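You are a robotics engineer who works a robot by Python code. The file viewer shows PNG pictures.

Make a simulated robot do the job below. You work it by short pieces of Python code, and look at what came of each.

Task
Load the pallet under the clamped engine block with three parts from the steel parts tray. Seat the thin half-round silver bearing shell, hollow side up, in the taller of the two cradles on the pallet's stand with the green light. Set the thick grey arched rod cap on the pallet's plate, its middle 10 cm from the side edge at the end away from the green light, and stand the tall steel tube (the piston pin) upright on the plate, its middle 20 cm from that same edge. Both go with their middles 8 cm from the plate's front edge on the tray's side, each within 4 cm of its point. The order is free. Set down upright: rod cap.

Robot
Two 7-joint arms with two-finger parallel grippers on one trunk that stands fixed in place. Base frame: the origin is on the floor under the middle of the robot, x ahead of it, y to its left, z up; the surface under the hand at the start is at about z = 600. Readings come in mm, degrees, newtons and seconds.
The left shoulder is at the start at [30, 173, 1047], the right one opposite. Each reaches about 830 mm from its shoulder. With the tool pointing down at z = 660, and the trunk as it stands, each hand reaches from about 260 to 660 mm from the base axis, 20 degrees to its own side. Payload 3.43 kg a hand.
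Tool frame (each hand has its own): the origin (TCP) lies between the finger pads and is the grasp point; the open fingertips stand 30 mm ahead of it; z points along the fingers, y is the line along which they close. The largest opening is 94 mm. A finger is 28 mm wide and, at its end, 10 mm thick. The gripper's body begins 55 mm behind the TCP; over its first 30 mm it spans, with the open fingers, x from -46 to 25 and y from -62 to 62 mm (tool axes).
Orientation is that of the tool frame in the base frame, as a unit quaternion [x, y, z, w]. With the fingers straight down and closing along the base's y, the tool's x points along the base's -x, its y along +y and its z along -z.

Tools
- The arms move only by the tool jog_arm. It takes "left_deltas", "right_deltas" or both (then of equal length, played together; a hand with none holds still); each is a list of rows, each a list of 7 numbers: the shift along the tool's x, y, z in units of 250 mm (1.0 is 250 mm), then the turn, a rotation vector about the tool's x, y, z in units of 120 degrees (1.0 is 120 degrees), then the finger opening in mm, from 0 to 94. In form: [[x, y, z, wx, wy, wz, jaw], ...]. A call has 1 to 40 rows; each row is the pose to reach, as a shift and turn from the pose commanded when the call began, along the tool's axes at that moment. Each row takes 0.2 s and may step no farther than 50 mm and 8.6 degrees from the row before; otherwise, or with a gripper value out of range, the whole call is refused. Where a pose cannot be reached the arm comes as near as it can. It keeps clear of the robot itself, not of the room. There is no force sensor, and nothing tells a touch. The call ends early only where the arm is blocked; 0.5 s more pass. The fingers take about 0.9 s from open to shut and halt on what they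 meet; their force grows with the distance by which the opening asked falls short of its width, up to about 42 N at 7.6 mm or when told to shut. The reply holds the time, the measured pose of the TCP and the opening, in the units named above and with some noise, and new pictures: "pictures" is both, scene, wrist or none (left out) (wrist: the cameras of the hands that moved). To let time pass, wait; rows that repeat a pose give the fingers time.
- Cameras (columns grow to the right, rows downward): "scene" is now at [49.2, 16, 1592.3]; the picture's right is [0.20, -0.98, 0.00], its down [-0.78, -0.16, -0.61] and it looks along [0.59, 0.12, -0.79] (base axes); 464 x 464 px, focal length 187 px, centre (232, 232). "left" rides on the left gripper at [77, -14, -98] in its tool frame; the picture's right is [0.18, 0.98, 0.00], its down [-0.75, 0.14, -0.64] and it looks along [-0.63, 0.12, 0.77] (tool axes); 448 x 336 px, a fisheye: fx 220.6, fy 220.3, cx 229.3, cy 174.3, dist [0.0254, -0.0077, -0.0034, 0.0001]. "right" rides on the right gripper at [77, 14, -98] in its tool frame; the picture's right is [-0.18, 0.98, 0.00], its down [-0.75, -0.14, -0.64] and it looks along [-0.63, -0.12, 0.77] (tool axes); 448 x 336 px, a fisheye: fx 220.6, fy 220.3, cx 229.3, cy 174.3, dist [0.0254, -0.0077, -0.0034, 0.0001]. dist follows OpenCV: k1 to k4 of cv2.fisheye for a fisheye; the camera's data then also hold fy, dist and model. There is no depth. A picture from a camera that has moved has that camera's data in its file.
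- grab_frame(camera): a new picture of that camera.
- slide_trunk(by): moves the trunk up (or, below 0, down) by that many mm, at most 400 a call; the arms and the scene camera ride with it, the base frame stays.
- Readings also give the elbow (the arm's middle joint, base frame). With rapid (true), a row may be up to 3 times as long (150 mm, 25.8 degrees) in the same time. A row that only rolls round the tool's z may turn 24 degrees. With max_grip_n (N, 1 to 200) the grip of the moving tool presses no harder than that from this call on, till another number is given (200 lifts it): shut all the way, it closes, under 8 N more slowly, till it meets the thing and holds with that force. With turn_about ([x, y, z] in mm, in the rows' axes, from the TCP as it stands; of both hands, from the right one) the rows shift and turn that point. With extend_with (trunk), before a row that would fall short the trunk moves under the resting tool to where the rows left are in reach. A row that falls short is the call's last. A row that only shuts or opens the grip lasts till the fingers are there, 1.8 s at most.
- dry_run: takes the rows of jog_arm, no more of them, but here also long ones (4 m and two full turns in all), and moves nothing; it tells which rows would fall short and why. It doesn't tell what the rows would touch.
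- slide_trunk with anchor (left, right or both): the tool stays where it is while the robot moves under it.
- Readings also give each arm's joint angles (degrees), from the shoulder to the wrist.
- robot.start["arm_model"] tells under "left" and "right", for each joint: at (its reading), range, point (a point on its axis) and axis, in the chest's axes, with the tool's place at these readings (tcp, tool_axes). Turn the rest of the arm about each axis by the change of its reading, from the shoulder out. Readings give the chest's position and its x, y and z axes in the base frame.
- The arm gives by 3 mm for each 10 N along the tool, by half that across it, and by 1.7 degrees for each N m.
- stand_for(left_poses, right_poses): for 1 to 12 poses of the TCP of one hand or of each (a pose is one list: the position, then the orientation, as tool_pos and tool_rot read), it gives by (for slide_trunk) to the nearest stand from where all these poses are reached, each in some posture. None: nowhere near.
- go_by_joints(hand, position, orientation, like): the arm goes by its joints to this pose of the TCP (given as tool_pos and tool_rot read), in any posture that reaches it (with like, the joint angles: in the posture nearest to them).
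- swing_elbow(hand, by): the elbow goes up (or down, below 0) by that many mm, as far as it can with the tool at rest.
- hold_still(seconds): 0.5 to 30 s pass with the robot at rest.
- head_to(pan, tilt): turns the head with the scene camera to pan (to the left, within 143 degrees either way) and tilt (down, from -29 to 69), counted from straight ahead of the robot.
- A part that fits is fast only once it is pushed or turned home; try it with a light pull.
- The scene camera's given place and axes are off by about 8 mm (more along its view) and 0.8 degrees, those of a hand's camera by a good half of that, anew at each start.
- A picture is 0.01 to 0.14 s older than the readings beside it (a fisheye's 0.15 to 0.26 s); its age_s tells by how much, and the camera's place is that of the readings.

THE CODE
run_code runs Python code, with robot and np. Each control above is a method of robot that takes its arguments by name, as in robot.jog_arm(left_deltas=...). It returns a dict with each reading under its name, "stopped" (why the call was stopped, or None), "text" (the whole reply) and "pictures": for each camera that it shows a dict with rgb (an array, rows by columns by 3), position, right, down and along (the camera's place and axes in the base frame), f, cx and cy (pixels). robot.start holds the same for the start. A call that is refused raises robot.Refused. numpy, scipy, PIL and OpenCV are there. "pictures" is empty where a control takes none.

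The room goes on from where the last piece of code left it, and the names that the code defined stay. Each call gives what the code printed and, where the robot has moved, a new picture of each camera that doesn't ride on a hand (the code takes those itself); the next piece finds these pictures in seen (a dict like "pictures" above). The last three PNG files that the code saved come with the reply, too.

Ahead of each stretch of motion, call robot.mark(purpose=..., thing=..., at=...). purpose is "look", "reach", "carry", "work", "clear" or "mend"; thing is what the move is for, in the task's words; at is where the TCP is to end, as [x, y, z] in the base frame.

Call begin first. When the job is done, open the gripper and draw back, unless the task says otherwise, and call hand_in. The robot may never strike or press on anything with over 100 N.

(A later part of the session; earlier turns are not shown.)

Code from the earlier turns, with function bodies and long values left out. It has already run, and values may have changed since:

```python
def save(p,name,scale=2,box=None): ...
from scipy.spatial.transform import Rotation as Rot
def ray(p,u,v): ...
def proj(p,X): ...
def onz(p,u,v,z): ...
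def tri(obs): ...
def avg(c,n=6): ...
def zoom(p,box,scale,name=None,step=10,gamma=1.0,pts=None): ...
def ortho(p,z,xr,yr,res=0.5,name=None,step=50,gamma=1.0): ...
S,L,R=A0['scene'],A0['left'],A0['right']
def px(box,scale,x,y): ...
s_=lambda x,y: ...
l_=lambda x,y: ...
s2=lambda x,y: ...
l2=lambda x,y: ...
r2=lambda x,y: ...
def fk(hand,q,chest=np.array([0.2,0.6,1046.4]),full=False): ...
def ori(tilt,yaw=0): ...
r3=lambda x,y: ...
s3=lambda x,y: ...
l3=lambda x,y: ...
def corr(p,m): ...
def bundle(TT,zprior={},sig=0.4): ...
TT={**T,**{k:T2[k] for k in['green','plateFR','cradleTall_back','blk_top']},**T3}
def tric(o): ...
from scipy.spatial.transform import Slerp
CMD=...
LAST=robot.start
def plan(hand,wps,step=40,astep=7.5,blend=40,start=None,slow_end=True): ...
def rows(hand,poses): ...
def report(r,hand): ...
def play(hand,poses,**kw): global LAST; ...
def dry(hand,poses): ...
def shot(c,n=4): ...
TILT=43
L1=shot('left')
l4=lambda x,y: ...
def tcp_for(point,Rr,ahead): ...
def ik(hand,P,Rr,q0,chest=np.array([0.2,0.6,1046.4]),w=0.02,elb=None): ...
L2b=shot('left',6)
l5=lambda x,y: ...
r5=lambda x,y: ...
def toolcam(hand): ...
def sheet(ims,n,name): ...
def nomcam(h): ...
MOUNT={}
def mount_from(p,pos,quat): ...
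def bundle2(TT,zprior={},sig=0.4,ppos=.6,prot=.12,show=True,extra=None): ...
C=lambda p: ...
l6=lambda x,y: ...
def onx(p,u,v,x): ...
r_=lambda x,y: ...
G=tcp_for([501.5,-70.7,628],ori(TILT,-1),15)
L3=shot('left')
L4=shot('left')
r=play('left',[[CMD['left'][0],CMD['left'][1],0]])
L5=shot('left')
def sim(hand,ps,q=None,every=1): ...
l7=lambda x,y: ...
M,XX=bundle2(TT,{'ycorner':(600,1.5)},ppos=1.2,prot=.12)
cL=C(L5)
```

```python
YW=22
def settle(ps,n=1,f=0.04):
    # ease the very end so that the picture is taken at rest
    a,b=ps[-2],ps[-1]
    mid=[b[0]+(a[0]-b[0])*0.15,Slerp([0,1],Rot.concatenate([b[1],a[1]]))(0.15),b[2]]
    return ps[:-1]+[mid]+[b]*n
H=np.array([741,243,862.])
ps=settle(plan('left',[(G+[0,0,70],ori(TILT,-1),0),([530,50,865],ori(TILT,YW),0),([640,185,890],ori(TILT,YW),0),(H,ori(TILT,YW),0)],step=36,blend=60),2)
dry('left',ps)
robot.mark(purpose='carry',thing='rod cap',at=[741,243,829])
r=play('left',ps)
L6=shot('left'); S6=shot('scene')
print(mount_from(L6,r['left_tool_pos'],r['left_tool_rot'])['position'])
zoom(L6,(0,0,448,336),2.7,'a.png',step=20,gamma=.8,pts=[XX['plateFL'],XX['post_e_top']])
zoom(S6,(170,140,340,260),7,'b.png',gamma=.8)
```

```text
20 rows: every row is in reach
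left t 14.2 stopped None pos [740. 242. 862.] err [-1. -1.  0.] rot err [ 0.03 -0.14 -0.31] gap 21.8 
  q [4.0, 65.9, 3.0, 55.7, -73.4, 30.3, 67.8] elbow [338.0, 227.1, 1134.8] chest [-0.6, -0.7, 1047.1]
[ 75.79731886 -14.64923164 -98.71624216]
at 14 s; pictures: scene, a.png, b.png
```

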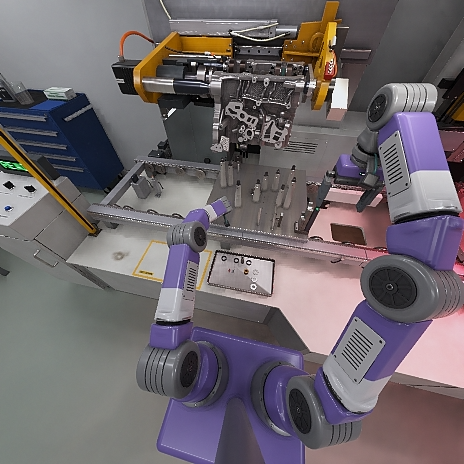

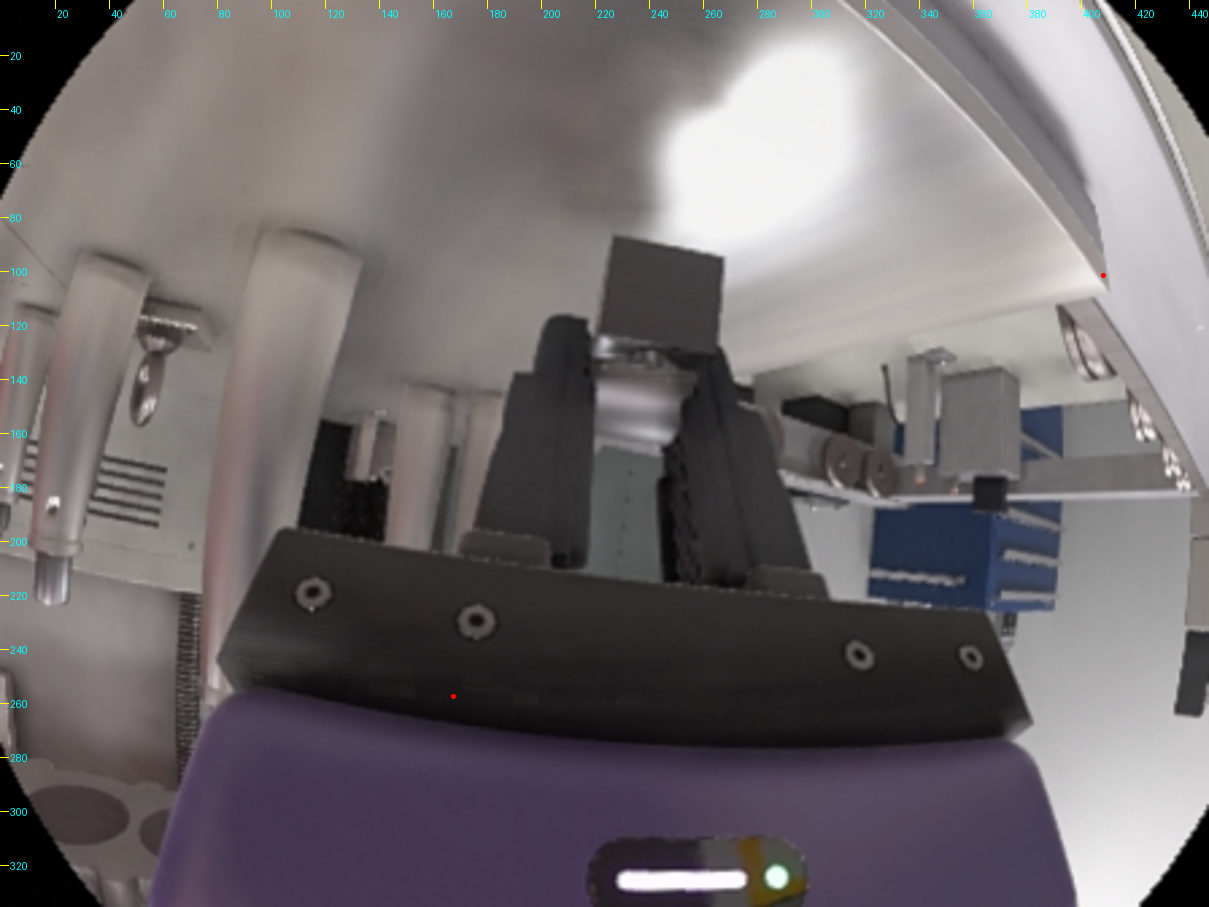

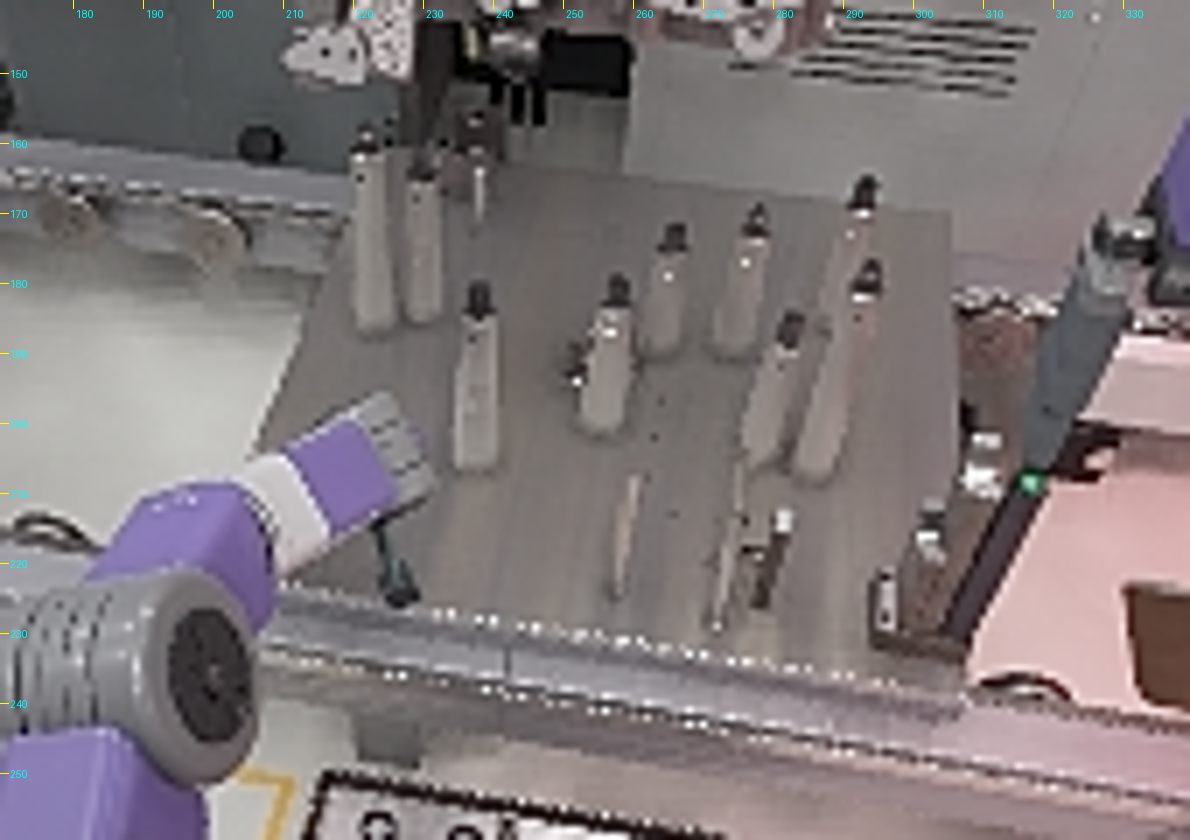

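```python
zoom(L6,(350,50,440,140),10,'a.png',gamma=1.3,step=5)
zoom(L6,(15,70,145,150),8,'b.png',gamma=1.,step=5)
sheet([zoom(L,(235,135,275,175),12,gamma=1.2,step=5),zoom(R,(378,88,418,128),12,gamma=1.2,step=5),zoom(L,(150,172,200,212),10,gamma=1.,step=5),zoom(S,(228,180,268,220),12,gamma=1.,step=5)],2,'c.png')
for nm,uv in[('rod1 base',(257.3,224.6)),('rod2 base',(271.8,229.3)),('blk base',(278,226)),('post a',(237.4,206.8))]:
    print(nm,onz(C(S),*uv,793).round(1))
b=onz(C(S),257.3,224.6,793); print('rod1 top',onx(C(S),260,207,b[0]).round(1))
```

```text
rod1 base [716.4  23.5 793. ]
rod2 base [699.5 -57.4 793. ]
blk base [729.4 -88.7 793. ]
post a [828.9 157.2 793. ]
rod1 top [716.4  24.  929.7]
at 14 s; pictures: a.png, b.png, c.png
```

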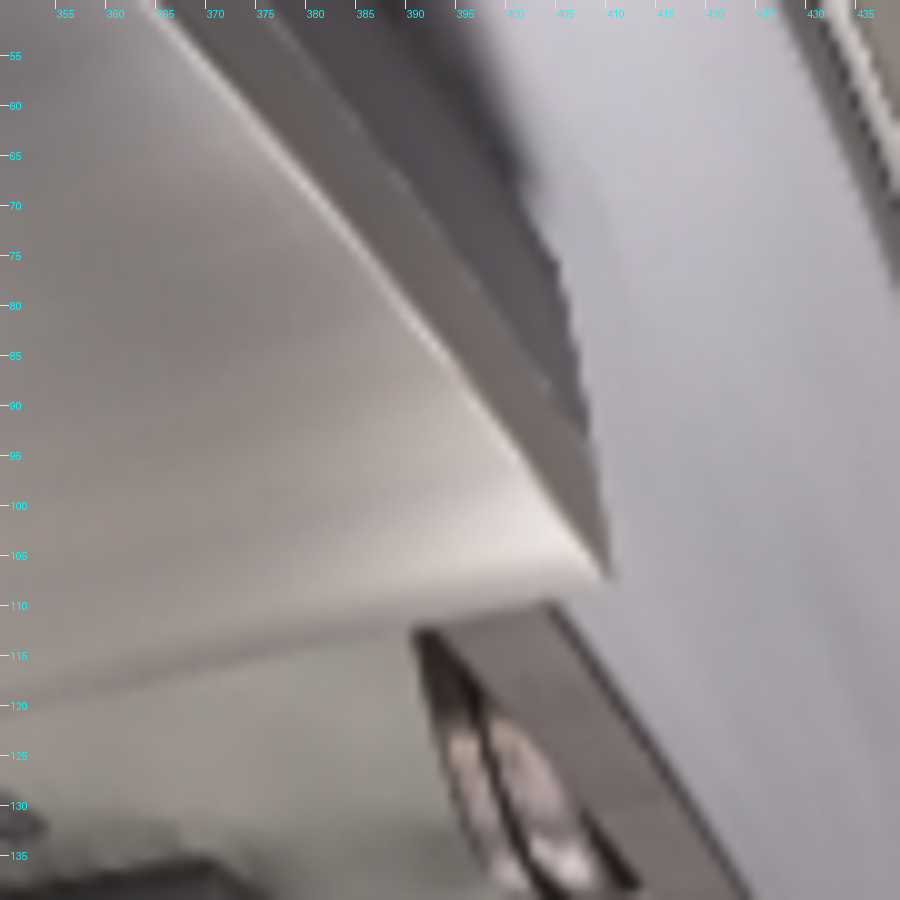

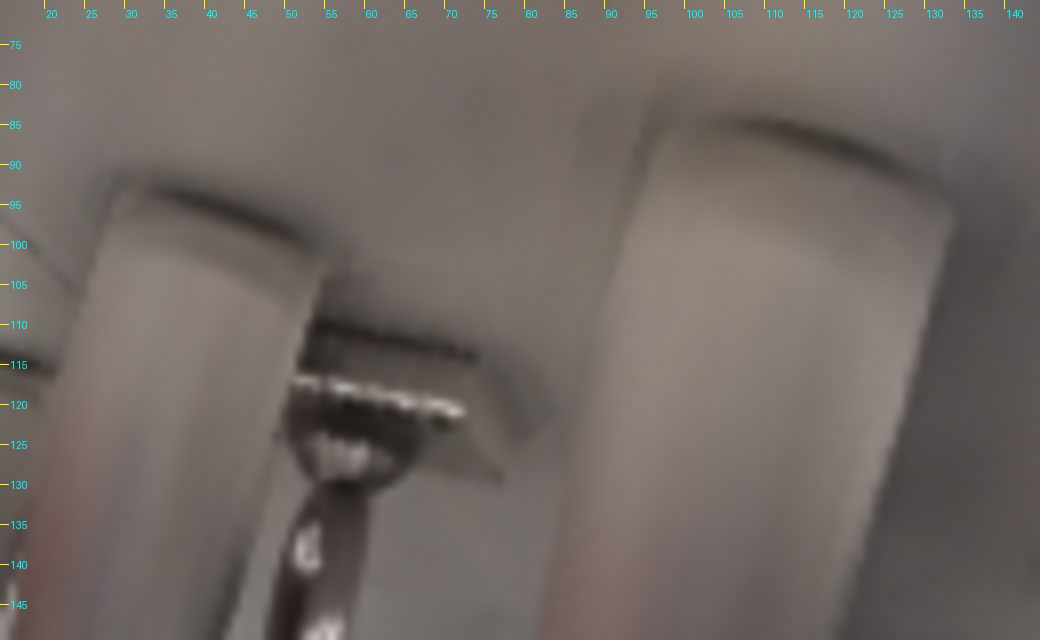

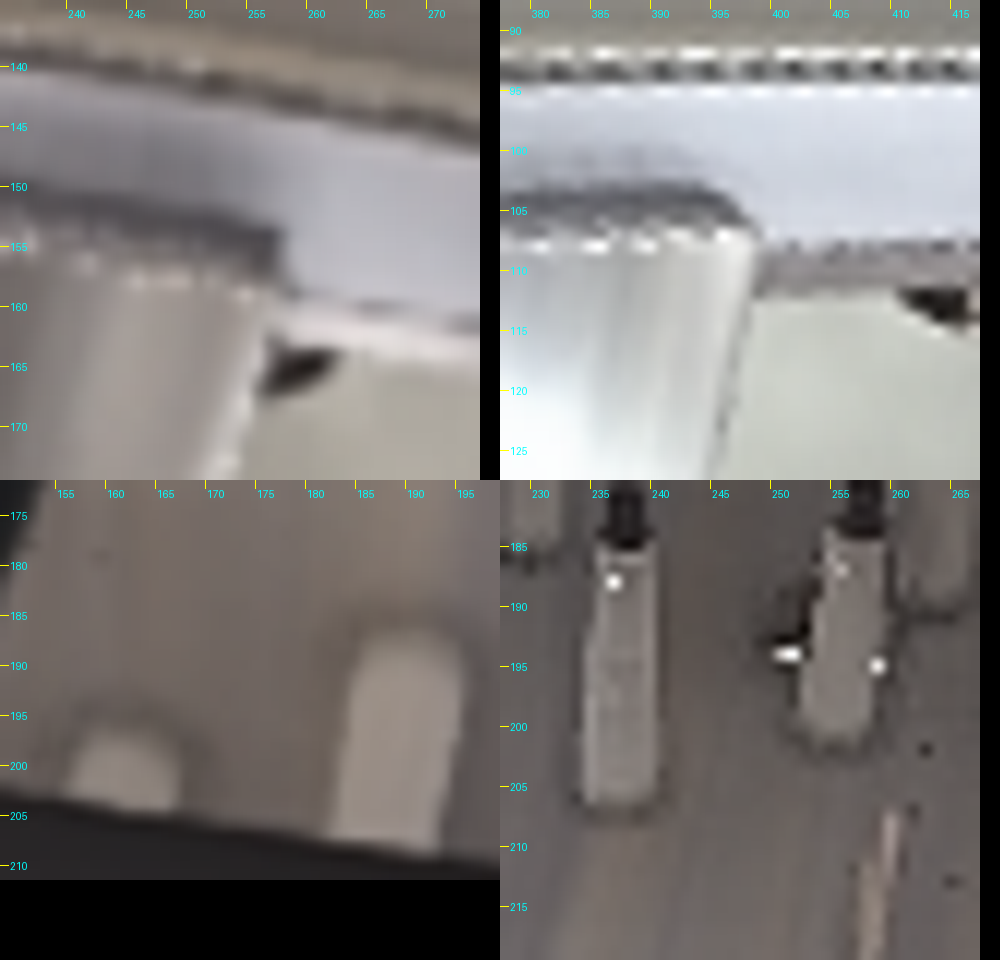

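```python
TT['plateFL']=[(L,258,159.3),(R,399.3,107.2),(L6,410.6,108)]
TT['postA']=[(S,237.4,206.4),(L,190.3,186.3),(L6,115.5,86.8)]
TT['postB']=[(S,255.3,201.6),(L,162.3,196.5),(L6,42.5,95.7)]
M,XX=bundle2(TT,{'ycorner':(600,1.5)},ppos=1.2,prot=.12)
c6=C(L6)
for z in(793,797,800):
    print(z,'front',[onz(c6,u,v,z).round(1)[:2] for u,v in[(310,0),(365,51),(395,86.5),(410.6,108)]],'side',[onz(c6,u,v,z).round(1)[:2] for u,v in[(391,112),(351,120.3),(285,138.3)]])
```

```text
{'scene': array([-2.99,  0.51, -1.89, -0.25, -0.7 , -0.31]), 'left': array([-2.37,  0.79, -1.65, -0.24,  0.35, -0.08]), 'right': array([-0.02,  0.92, -3.43, -0.15,  0.54, -0.24])} [ 0.41  1.42 -0.03]
[[-0.25  0.05 -0.06 -0.01 -0.03 -0.02]
 [ 0.56  0.09  0.16 -0.05  0.05  0.03]
 [-0.01  0.33 -0.37 -0.02  0.07 -0.04]
 [ 1.26  0.5   0.77 -0.01  0.05 -0.  ]
 [-0.36 -0.03 -0.5  -0.01  0.06 -0.01]
 [-1.51 -0.61 -0.98  0.04 -0.12  0.03]]
ring1 [570.9 189.5 615.9] [[0.2, -0.1], [-0.3, 0.2], [0.3, 0.1], [-0.1, -0.1], [0.3, 0.0]]
ring2 [573.2 116.1 611.2] [[-0.2, 0.2], [-0.1, 0.1], [0.0, 0.0]]
ring3 [574.   41.  615.8] [[0.2, -0.1], [-0.5, 0.1], [0.3, 0.3], [0.0, -0.3], [0.1, 0.1]]
wash1 [437.9  -6.1 606.8] [[-0.2, 0.1], [0.1, 0.1], [0.1, 0.0], [-0.1, -0.0], [0.0, 0.0]]
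wash2 [481.2  -4.1 606.3] [[-0.0, 0.2], [0.2, -0.3], [-0.2, -0.2], [0.2, 0.1], [-0.2, -0.0]]
wash3 [526.2  -5.4 606.2] [[0.2, 0.4], [0.3, -0.0], [-0.3, -0.2], [0.1, 0.3], [-0.1, -0.1]]
brass [512.2  47.  626.9] [[0.1, 0.0], [0.1, -0.2], [-0.1, 0.1], [0.0, 0.1], [-0.0, -0.0]]
pintop [572.4  79.6 659. ] [[0.1, 0.2], [0.1, 0.3], [-0.1, -0.1], [0.0, 0.0]]
ycorner [605.2 281.7 599.6] [[0.2, -0.4], [-0.1, 0.0], [0.1, -0.3]]
green [ 709.8 -226.1  980.2] [[0.1, -0.0], [0.0, 0.0], [0.0, -0.0]]
plateFR [ 674.1 -240.6  790.4] [[-0.4, 0.1], [-0.2, -0.5], [0.0, 0.5]]
cradleTall_back [ 753.1 -201.7  972.7] [[-0.0, -0.2], [0.0, 0.0], [-0.0, -0.1]]
blk_top [730.3 -84.8 890.4] [[-0.0, -0.1], [-0.0, -0.1]]
post_e_top [991.1 285.1 992.3] [[-0.0, 0.1], [0.0, 0.1]]
plateFL [670.7 352.8 798.4] [[-0.0, -0.2], [0.1, -0.1], [-0.1, 0.0]]
postA [824.5 159.2 798.4] [[-0.1, 0.3], [0.0, 0.2], [-0.0, -0.0]]
postB [897.6  62.3 796.6] [[-0.1, -0.7], [0.6, 0.2], [-0.2, -0.2]]
793 front [array([673.7, 231.3]), array([673.7, 278.5]), array([673.4, 324.6]), array([673.1, 363.8])] side [array([692.4, 363.4]), array([734.9, 361.9]), array([835.9, 366.8])]
797 front [array([671.8, 229. ]), array([671.8, 274.1]), array([671.5, 318.1]), array([671.3, 355.6])] side [array([689.6, 355.2]), array([730.3, 353.7]), array([826.8, 358.5])]
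800 front [array([670.3, 227.2]), array([670.4, 270.7]), array([670.1, 313.2]), array([669.9, 349.4])] side [array([687.6, 349.1]), array([726.8, 347.6]), array([820. , 352.2])]
at 14 s; pictures: none, as the robot has not moved
```

```python
P=np.array([742,249.5,834.5])
robot.mark(purpose='carry',thing='rod cap',at=P.tolist())
r=play('left',settle(plan('left',[(P+[0,0,12],ori(TILT,YW),0),(P,ori(TILT,YW),0)],step=12,blend=6),2))
L7=shot('left')
print(mount_from(L7,r['left_tool_pos'],r['left_tool_rot'])['position'])
sheet([zoom(L5,(190,55,300,175),5.5,gamma=.6),zoom(L7,(190,55,300,175),5.5,gamma=.8)],2,'a.png')
zoom(L7,(0,0,448,336),2.7,'b.png',step=20,gamma=.8,pts=[XX['plateFL'],XX['postA'],XX['postB']])
print([onx(C(L7),*uv,0) for uv in []])
```

```text
left t 15.7 stopped None pos [742.5 251.1 835.9] err [0.5 1.6 1.4] rot err [ 0.03 -0.14 -0.31] gap 21.8 
  q [5.2, 69.2, 1.9, 53.4, -73.9, 28.2, 68.3] elbow [342.4, 225.7, 1112.5] chest [-0.9, -0.9, 1047.1]
[ 76.36417326 -13.64454025 -97.05513672]
[]
at 16 s; pictures: scene, a.png, b.png
```

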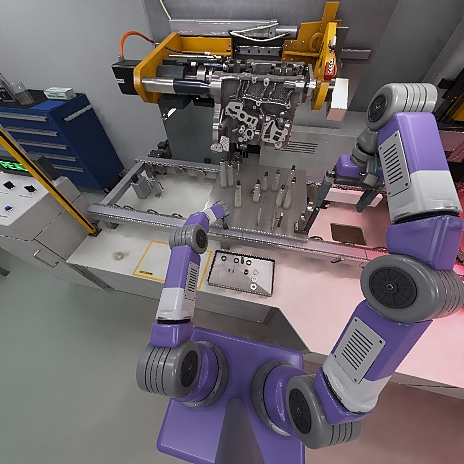

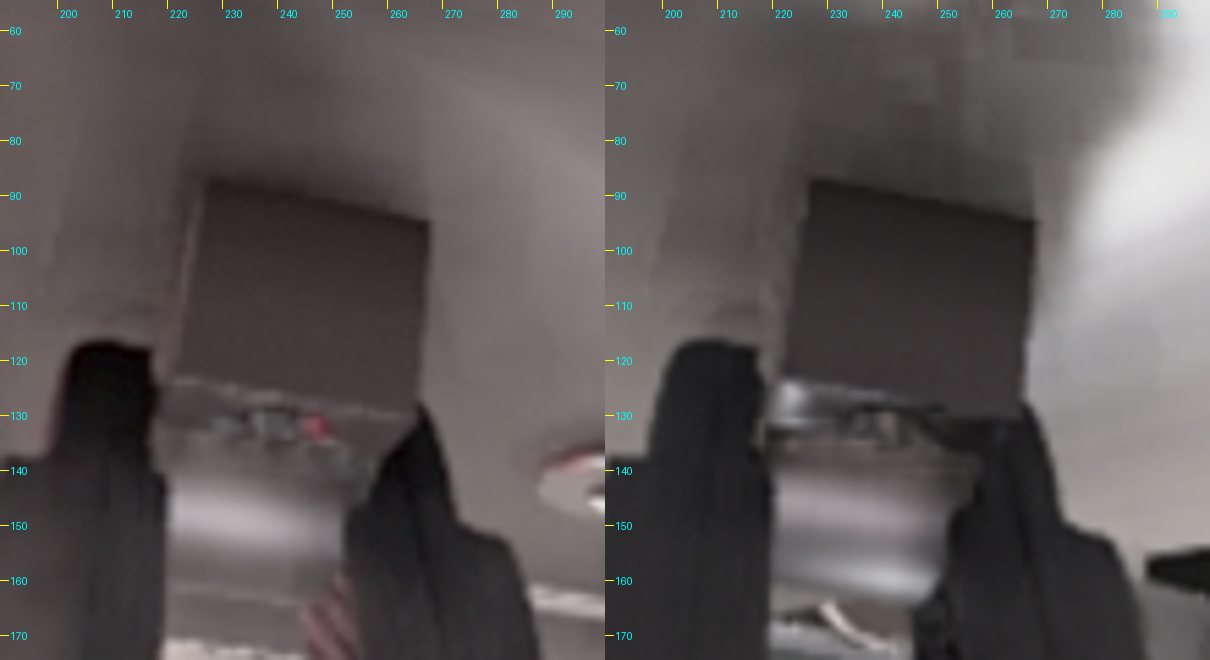

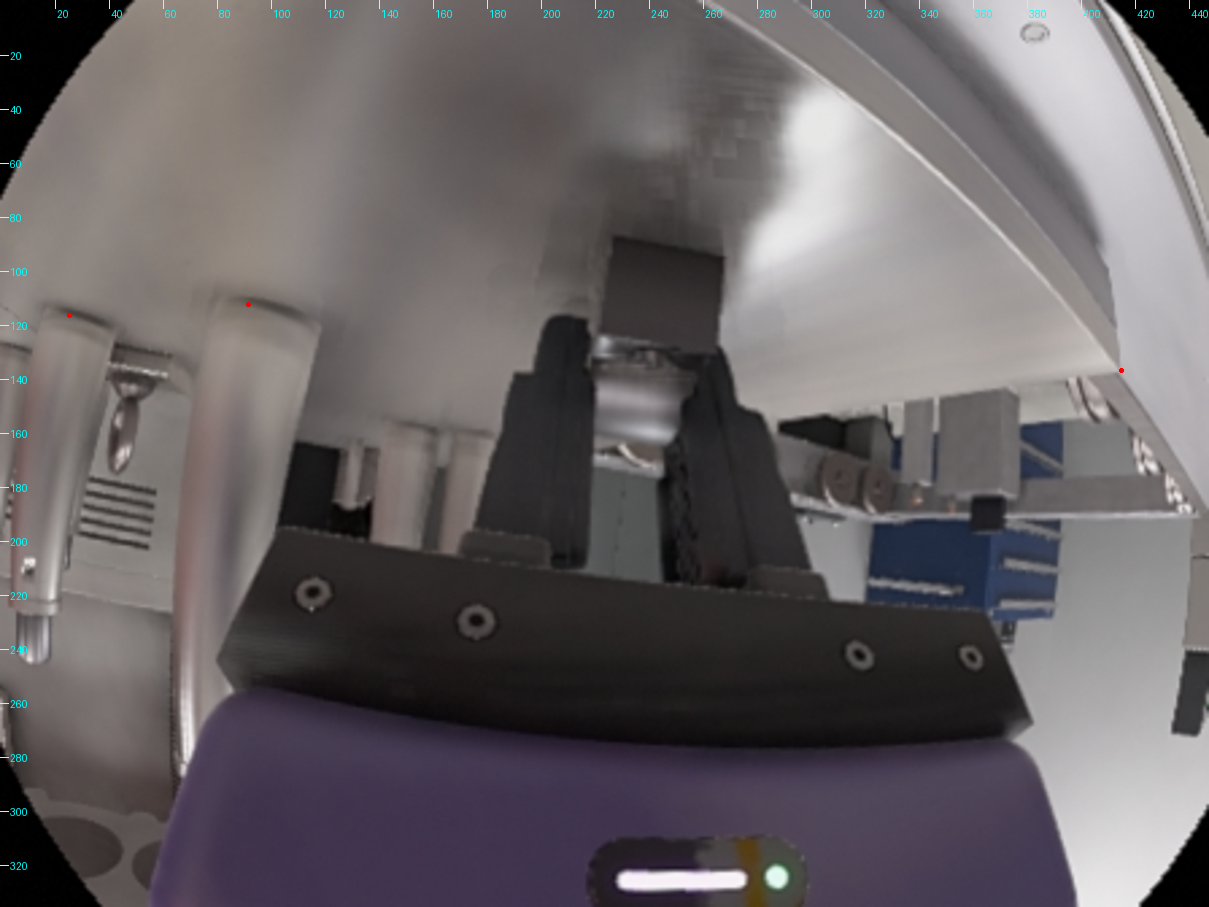

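```python
P2=P+[0,0,-1.2]
robot.mark(purpose='clear',thing='rod cap',at=(P+[-20,-8,55]).tolist())
r=play('left',[[P2,ori(TILT,YW),0],[P2,ori(TILT,YW),46]])
L8=shot('left')
sheet([zoom(L7,(180,55,300,175),5,gamma=.8),zoom(L8,(180,55,300,175),5,gamma=.8)],2,'a.png')
PIN=np.array([572.4,79.6,645])
Gp=tcp_for(PIN,ori(TILT,YW),12); print(Gp)
ps=settle(plan('left',[(P2+[-12,-5,50],ori(TILT,YW),46),([600,170,890],ori(TILT,YW),46),([535,90,830],ori(TILT,YW),46),(Gp+[-20,-8,55],ori(TILT,YW),46)],step=36,blend=50),2)
sim('left',ps); dry('left',ps)
```

```text
left t 16.8 stopped None pos [740.8 251.7 833.4] err [-1.2  2.2  0.1] rot err [-0.11 -0.17 -0.24] gap 45.5 
  q [5.3, 69.4, 1.9, 53.2, -73.9, 28.1, 68.3] elbow [343.4, 227.0, 1111.2] chest [-0.9, -0.8, 1047.1]
[564.81194558  76.53422701 653.77624442]
0 [739. 248. 845.] [  5.  68.   2.  55. -74.  29.  69.] maxstep 2.0 e 0.0 elb [ 341.  227. 1123.]
1 [732. 245. 867.] [  4.  64.   2.  59. -74.  29.  70.] maxstep 4.0 e 0.0 elb [ 334.  229. 1145.]
2 [707. 231. 883.] [ -0.  57.  -2.  70. -79.  28.  80.] maxstep 11.0 e 0.0 elb [ 321.  224. 1181.]
3 [678. 215. 886.] [ -4.  53.  -5.  81. -87.  27.  92.] maxstep 12.0 e 0.0 elb [ 309.  215. 1207.]
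4 [649. 198. 887.] [ -7.  50.  -6.  90. -94.  28. 103.] maxstep 11.0 e 0.0 elb [ 297.  209. 1227.]
5 [621. 181. 887.] [  -9.   47.   -6.   97. -101.   31.  112.] maxstep 9.0 e 0.0 elb [ 287.  205. 1242.]
6 [595. 160. 880.] [ -11.   46.   -5.  103. -106.   34.  120.] maxstep 8.0 e 0.0 elb [ 282.  199. 1249.]
7 [574. 138. 866.] [ -13.   47.   -4.  107. -110.   37.  127.] maxstep 7.0 e 0.0 elb [ 284.  189. 1247.]
8 [556. 116. 849.] [ -14.   49.   -2.  110. -113.   41.  134.] maxstep 6.0 e 0.0 elb [ 290.  176. 1241.]
9 [543.  97. 825.] [ -15.   53.   -1.  111. -116.   44.  139.] maxstep 6.0 e 0.0 elb [ 300.  162. 1226.]
10 [538.  84. 794.] [ -15.   58.   -1.  109. -119.   46.  144.] maxstep 5.0 e 0.0 elb [ 313.  150. 1203.]
11 [541.  78. 761.] [ -14.   64.   -1.  106. -121.   47.  146.] maxstep 6.0 e 0.0 elb [ 326.  140. 1175.]
12 [543.  73. 735.] [ -14.   69.   -1.  103. -123.   47.  148.] maxstep 5.0 e 0.0 elb [ 334.  133. 1151.]
13 [544.  70. 717.] [ -13.   72.   -1.  100. -124.   48.  149.] maxstep 3.0 e 0.0 elb [ 339.  129. 1135.]
14 [545.  69. 710.] [ -13.   73.   -1.   99. -125.   48.  149.] maxstep 1.0 e 0.0 elb [ 341.  127. 1128.]
15 [545.  69. 709.] [ -13.   73.   -1.   99. -125.   48.  149.] maxstep 0.0 e 0.0 elb [ 341.  127. 1127.]
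16 [545.  69. 709.] [ -13.   73.   -1.   99. -125.   48.  149.] maxstep 0.0 e 0.0 elb [ 341.  127. 1127.]
17 rows: every row is in reach
at 17 s; pictures: scene, a.png
```

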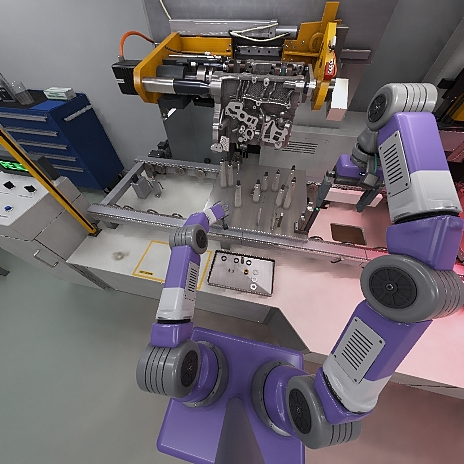

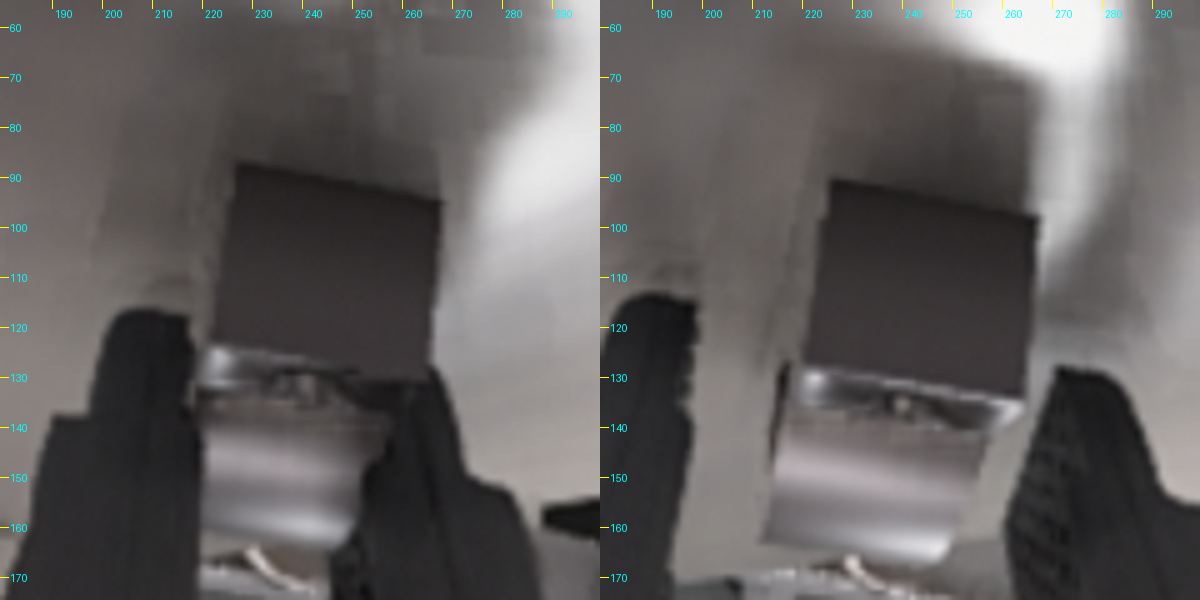

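```python
robot.mark(purpose='reach',thing='piston pin',at=Gp.tolist())
r=play('left',ps)
L9=shot('left'); S9=shot('scene'); R9=shot('right'); R9['E']=R['E']
print(mount_from(L9,r['left_tool_pos'],r['left_tool_rot'])['position'])
zoom(L9,(100,0,400,230),4,'a.png',gamma=.7,pts=[XX[k] for k in['pintop','ring1','ring2','ring3','brass']]+[[572.4,79.6,603.5]])
zoom(S9,(170,140,340,260),7,'b.png',gamma=.8,pts=[[751,253,812],[751,153,798]])
```

```text
left t 20.2 stopped None pos [545.2  68.9 711.4] err [0.4 0.4 2.6] rot err [ 0.08 -0.24 -0.06] gap 45.5 
  q [-15.0, 73.1, -3.4, 99.3, -124.5, 46.2, 151.1] elbow [337.9, 121.7, 1130.4] chest [-0.8, -0.8, 1048.1]
[ 77.71762976 -13.7179317  -97.41154128]
at 20 s; pictures: scene, a.png, b.png
```

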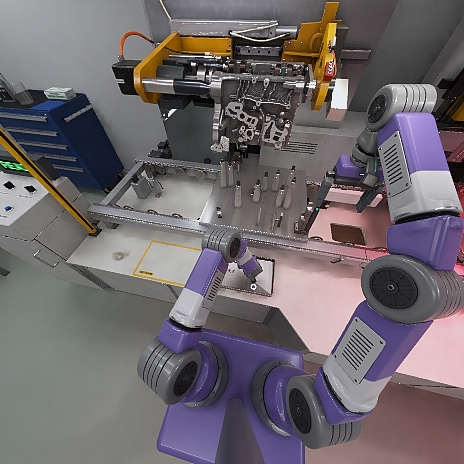

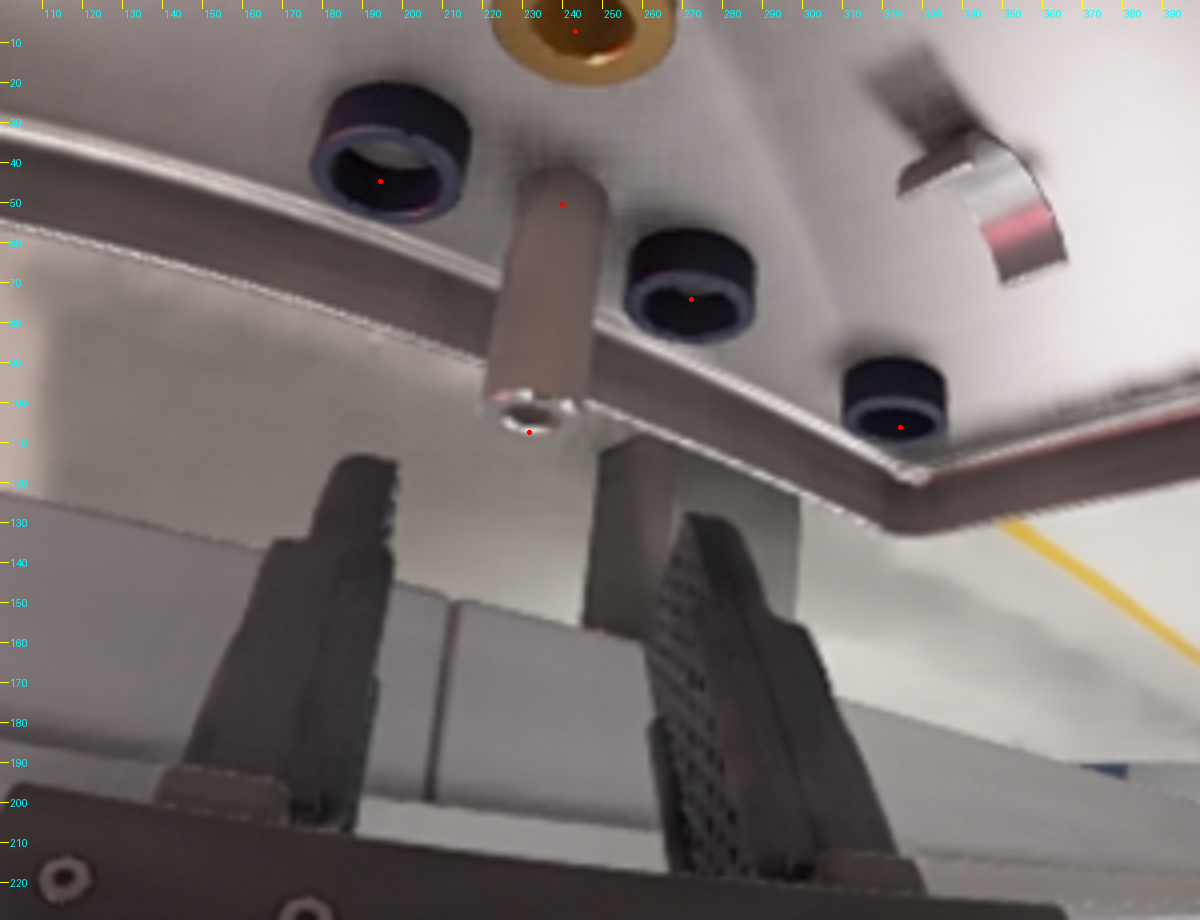

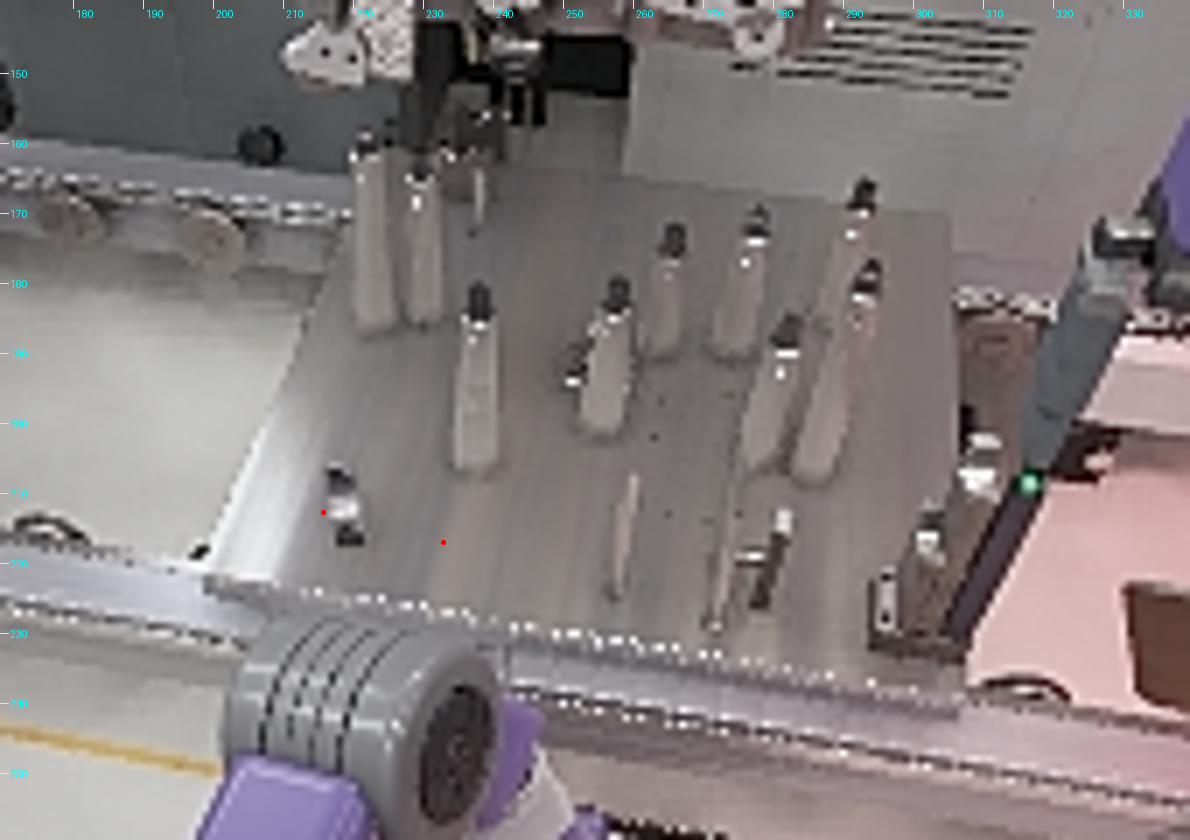

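```python
l9=lambda x,y:(L9,*px((100,0),4,x,y))
TT['pintop'].append(l9(531,414)); TT['ring3'].append(l9(387,175)); TT['ring2'].append(l9(690,306)); TT['ring1'].append(l9(894,418))
TT['plateFL'].append((L7,415.2,137))
M,XX=bundle2(TT,{'ycorner':(600,1.5)},ppos=1.2,prot=.12)
sheet([zoom(L9,(315,22,375,82),9,gamma=.8,step=5),zoom(L5,(400,145,448,193),11,gamma=.7,step=5),zoom(L1,(320,90,368,138),11,gamma=.7,step=5),zoom(L3,(390,110,448,168),9,gamma=.7,step=5)],2,'a.png')
print('pin base',onz(C(L9),*l9(563,205)[1:],603.5), 'pin width',[onx(C(L9),*l9(*xy)[1:],572.4) for xy in[(485,390),(587,400)]])
```

```text
{'scene': array([-3.03,  0.56, -1.8 , -0.22, -0.69, -0.33]), 'left': array([-2.29,  0.94, -1.32, -0.21,  0.32, -0.11]), 'right': array([-0.18,  0.94, -3.38, -0.2 ,  0.57, -0.27])} [ 0.26  1.36 -0.03]
[[-0.26  0.05 -0.05 -0.01 -0.03 -0.02]
 [ 0.62  0.21  0.32 -0.08  0.06  0.04]
 [-0.06  0.33 -0.36 -0.03  0.07 -0.04]
 [ 1.13  0.33  1.   -0.01  0.04 -0.01]
 [-0.47 -0.78 -0.    0.02  0.05 -0.04]
 [ 0.59  1.12 -0.73 -0.01  0.03  0.01]
 [-1.28 -0.26 -1.29  0.04 -0.11  0.04]
 [-0.34 -0.34  0.3   0.01 -0.01 -0.01]]
ring1 [572.1 189.6 614.6] [[0.2, -0.1], [-0.3, 0.3], [0.2, 0.2], [-0.2, -0.2], [0.2, 0.0], [0.1, 0.0]]
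ring2 [572.7 115.3 615.4] [[-0.1, -0.0], [-0.4, 0.2], [0.3, 0.0], [0.1, -0.1]]
ring3 [575.4  41.2 614.7] [[0.2, -0.2], [-0.3, 0.3], [0.3, 0.4], [0.1, -0.2], [0.1, 0.1], [-0.1, -0.2]]
wash1 [438.6  -6.3 606. ] [[-0.2, 0.2], [0.1, 0.1], [0.1, 0.0], [-0.2, -0.0], [0.0, 0.0]]
wash2 [482.   -4.3 605.4] [[-0.0, 0.2], [0.3, -0.3], [-0.2, -0.2], [0.2, 0.1], [-0.2, 0.0]]
wash3 [527.1  -5.5 605.2] [[0.1, 0.4], [0.3, -0.0], [-0.3, -0.2], [0.2, 0.3], [-0.1, -0.0]]
brass [513.1  47.  625.9] [[0.1, 0.1], [0.2, -0.2], [-0.1, 0.1], [0.0, 0.0], [-0.0, 0.0]]
pintop [572.8  79.1 657.6] [[0.2, 0.3], [0.0, 0.1], [-0.3, -0.3], [0.0, -0.3], [-0.0, 0.3]]
ycorner [605.7 281.6 599.6] [[0.2, -0.4], [-0.1, 0.0], [0.1, -0.3]]
green [ 710.6 -226.2  980. ] [[0.0, -0.0], [0.0, 0.0], [0.0, -0.0]]
plateFR [ 675.  -240.8  790.2] [[-0.4, 0.1], [-0.2, -0.5], [0.0, 0.5]]
cradleTall_back [ 754.  -201.8  972.6] [[-0.0, -0.2], [0.0, 0.0], [-0.1, -0.1]]
blk_top [730.9 -84.9 890.5] [[-0.1, -0.1], [-0.0, -0.1]]
post_e_top [990.8 285.  993. ] [[-0.0, 0.1], [0.0, 0.1]]
plateFL [670.4 352.3 799.1] [[-0.1, -0.3], [0.1, -0.1], [-0.0, 0.1], [-0.0, -0.0]]
postA [824.9 159.4 798.6] [[-0.1, 0.3], [0.1, 0.2], [-0.0, -0.0]]
postB [897.8  62.4 796.9] [[-0.1, -0.7], [0.6, 0.2], [-0.2, -0.2]]
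pin base [574.78943329  80.43517457 603.5       ] pin width [array([572.4       ,  68.55653229, 656.19106248]), array([572.4       ,  90.77192874, 650.09911324])]
at 20 s; pictures: a.png
```

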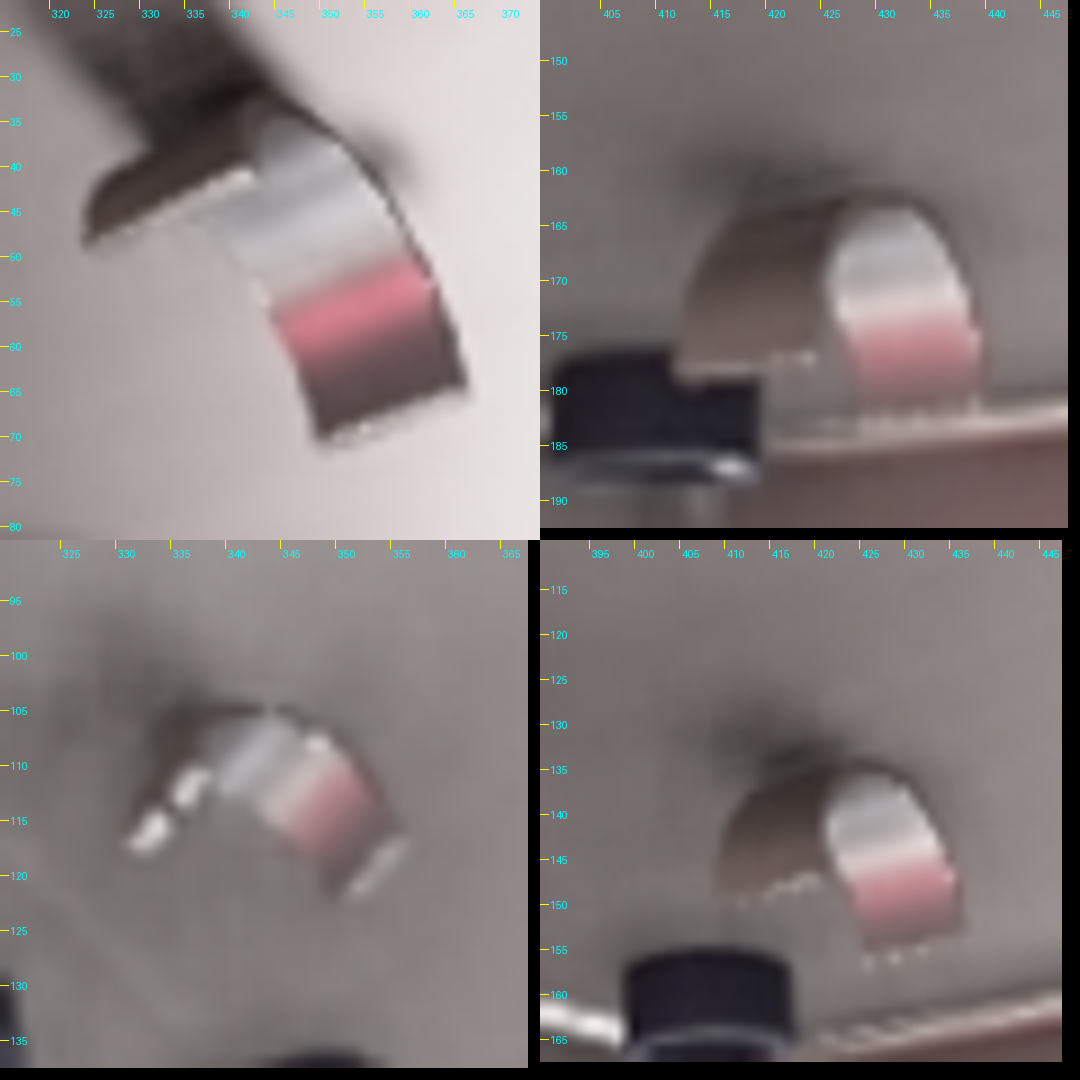

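```python
SH={'n+':[(L9,323.7,48.8),(L5,411.7,179),(L1,331.5,117.7)],'n-':[(L9,342.7,40.8),(L5,425,177.2),(L1,338,110.7)],
'f+':[(L9,350,71.3),(L5,428.5,182.7),(L1,350.3,122.5)],'f-':[(L9,366.5,65.5),(L5,439.7,181.5),(L1,356.3,117)]}
for k,o in SH.items(): X,e=tric(o); print(k,X.round(1),e)
PIN=np.array([573.3,79.5,643.5])
Gp=tcp_for(PIN,ori(TILT,YW),12)
robot.mark(purpose='reach',thing='piston pin',at=Gp.tolist())
r=play('left',settle(plan('left',[(Gp+[-3,-1.2,22],ori(TILT,YW),46),(Gp,ori(TILT,YW),46)],step=16,blend=12),1))
L10=shot('left')
zoom(L10,(130,30,350,230),5,'a.png',gamma=.7)
```

```text
n+ [511.5 112.5 620.4] [array([-0.4,  1.1]), array([0.2, 0.1]), array([-0.2, -0.6])]
n- [495.2 113.7 620.2] [array([-0.2,  0.7]), array([0.1, 0.1]), array([-0.1, -0.4])]
f+ [511.5 147.5 619.7] [array([-0.4,  0.3]), array([ 0.5, -0.1]), array([-0.2, -0. ])]
f- [496.2 147.9 619.9] [array([-0.7,  0.6]), array([0.5, 0.1]), array([-0.2, -0.3])]
left t 21.9 stopped None pos [565.6  78.7 652.5] err [-0.1  2.3  0.2] rot err [ 0.08 -0.24 -0.06] gap 45.5 
  q [-11.1, 82.7, -4.2, 87.8, -127.4, 44.0, 150.5] elbow [348.4, 118.6, 1073.3] chest [-0.8, -0.8, 1048.1]
at 22 s; pictures: scene, a.png
```

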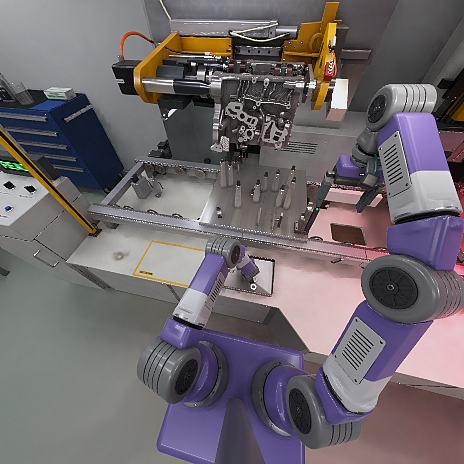

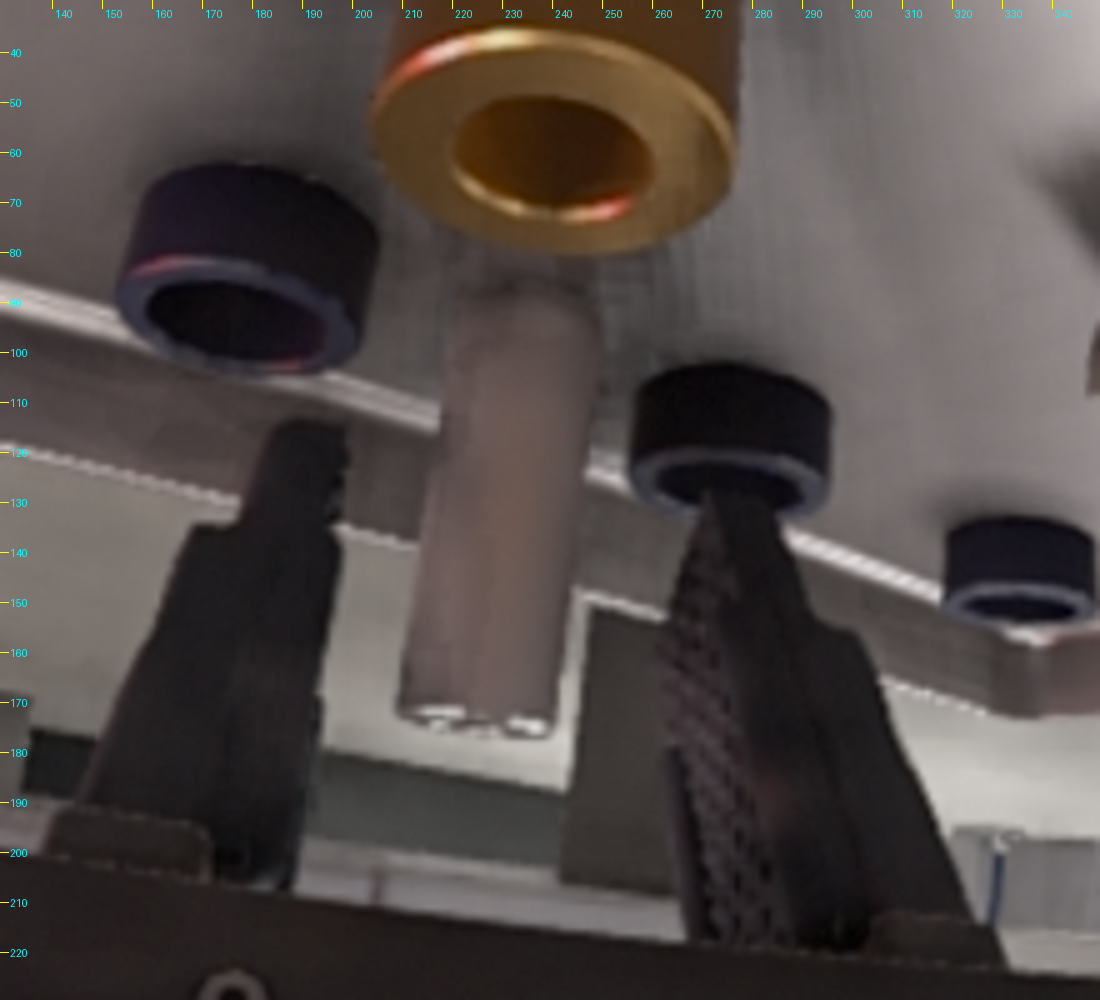

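```python
cm=corr(MOUNT['left'],M['left'])
o,d=ray(cm,224.8,173); print('pin top in tool',[(o+d*t).round(1) for t in(128,132,136)])
robot.mark(purpose='reach',thing='piston pin',at=Gp.tolist())
r=play('left',[[CMD['left'][0],CMD['left'][1],0]])
L11=shot('left'); print(L11['position'],L10['position'])
zoom(L11,(130,30,350,230),5,'a.png',gamma=.7)
PP=tcp_for([751,152.5,643.5],ori(TILT,YW),12); PP[2]=Gp[2]+(835.0-640.3); print(PP)
ps=settle(plan('left',[(Gp+[-4,-2,75],ori(TILT,YW),0),([548,80,850],ori(TILT,YW),0),([640,120,915],ori(TILT,YW),0),(PP+[0,0,22],ori(TILT,YW),0)],step=36,blend=50),1)
sim('left',ps); dry('left',ps)
```

```text
pin top in tool [array([-4.3, -3.4, -1.8]), array([-6.8, -3. ,  1.3]), array([-9.3, -2.6,  4.4])]
left t 22.9 stopped None pos [565.6  78.6 652.7] err [-0.1  2.2  0.4] rot err [ 0.08 -0.24 -0.06] gap 22.6 
  q [-11.1, 82.7, -4.2, 87.9, -127.4, 44.0, 150.5] elbow [348.4, 118.6, 1073.3] chest [-0.8, -0.8, 1048.1]
[455.8  18.7 671.4] [455.8  18.7 671.2]
[743.41194558 149.43422701 846.97624442]
0 [565.  76. 665.] [ -12.   81.   -4.   90. -126.   44.  150.] maxstep 2.0 e 0.0 elb [ 348.  120. 1085.]
1 [564.  75. 690.] [ -13.   77.   -4.   93. -124.   44.  149.] maxstep 4.0 e 0.0 elb [ 344.  122. 1108.]
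2 [561.  75. 726.] [ -14.   71.   -3.   98. -122.   44.  147.] maxstep 6.0 e 0.0 elb [ 337.  126. 1140.]
3 [558.  76. 761.] [ -16.   65.   -3.  102. -119.   44.  144.] maxstep 6.0 e 0.0 elb [ 327.  132. 1172.]
4 [554.  78. 797.] [ -17.   59.   -3.  105. -115.   43.  141.] maxstep 6.0 e 0.0 elb [ 313.  139. 1201.]
5 [555.  81. 832.] [ -18.   54.   -3.  107. -111.   42.  135.] maxstep 5.0 e 0.0 elb [ 299.  148. 1227.]
6 [571.  90. 863.] [ -18.   51.   -2.  105. -105.   41.  127.] maxstep 8.0 e 0.0 elb [ 289.  158. 1241.]
7 [597. 101. 885.] [-16.  49.  -2. 100. -99.  39. 118.] maxstep 10.0 e 0.0 elb [ 288.  168. 1243.]
8 [627. 113. 900.] [-14.  50.  -1.  93. -93.  38. 107.] maxstep 10.0 e 0.0 elb [ 293.  176. 1237.]
9 [660. 125. 903.] [-11.  53.   1.  83. -88.  37.  98.] maxstep 9.0 e 0.0 elb [ 305.  182. 1218.]
10 [693. 135. 892.] [ -8.  59.   2.  73. -84.  37.  90.] maxstep 10.0 e 0.0 elb [ 322.  183. 1188.]
11 [718. 142. 880.] [ -5.  64.   5.  63. -81.  38.  83.] maxstep 10.0 e 0.0 elb [ 334.  183. 1159.]
12 [735. 147. 873.] [ -4.  68.   6.  56. -78.  39.  77.] maxstep 8.0 e 0.0 elb [ 342.  181. 1135.]
13 [742. 149. 870.] [ -3.  70.   7.  52. -77.  39.  74.] maxstep 3.0 e 0.0 elb [ 345.  180. 1125.]
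14 [743. 149. 869.] [ -3.  71.   7.  52. -77.  39.  74.] maxstep 1.0 e 0.0 elb [ 345.  179. 1123.]
15 rows: every row is in reach
at 23 s; pictures: scene, a.png
```

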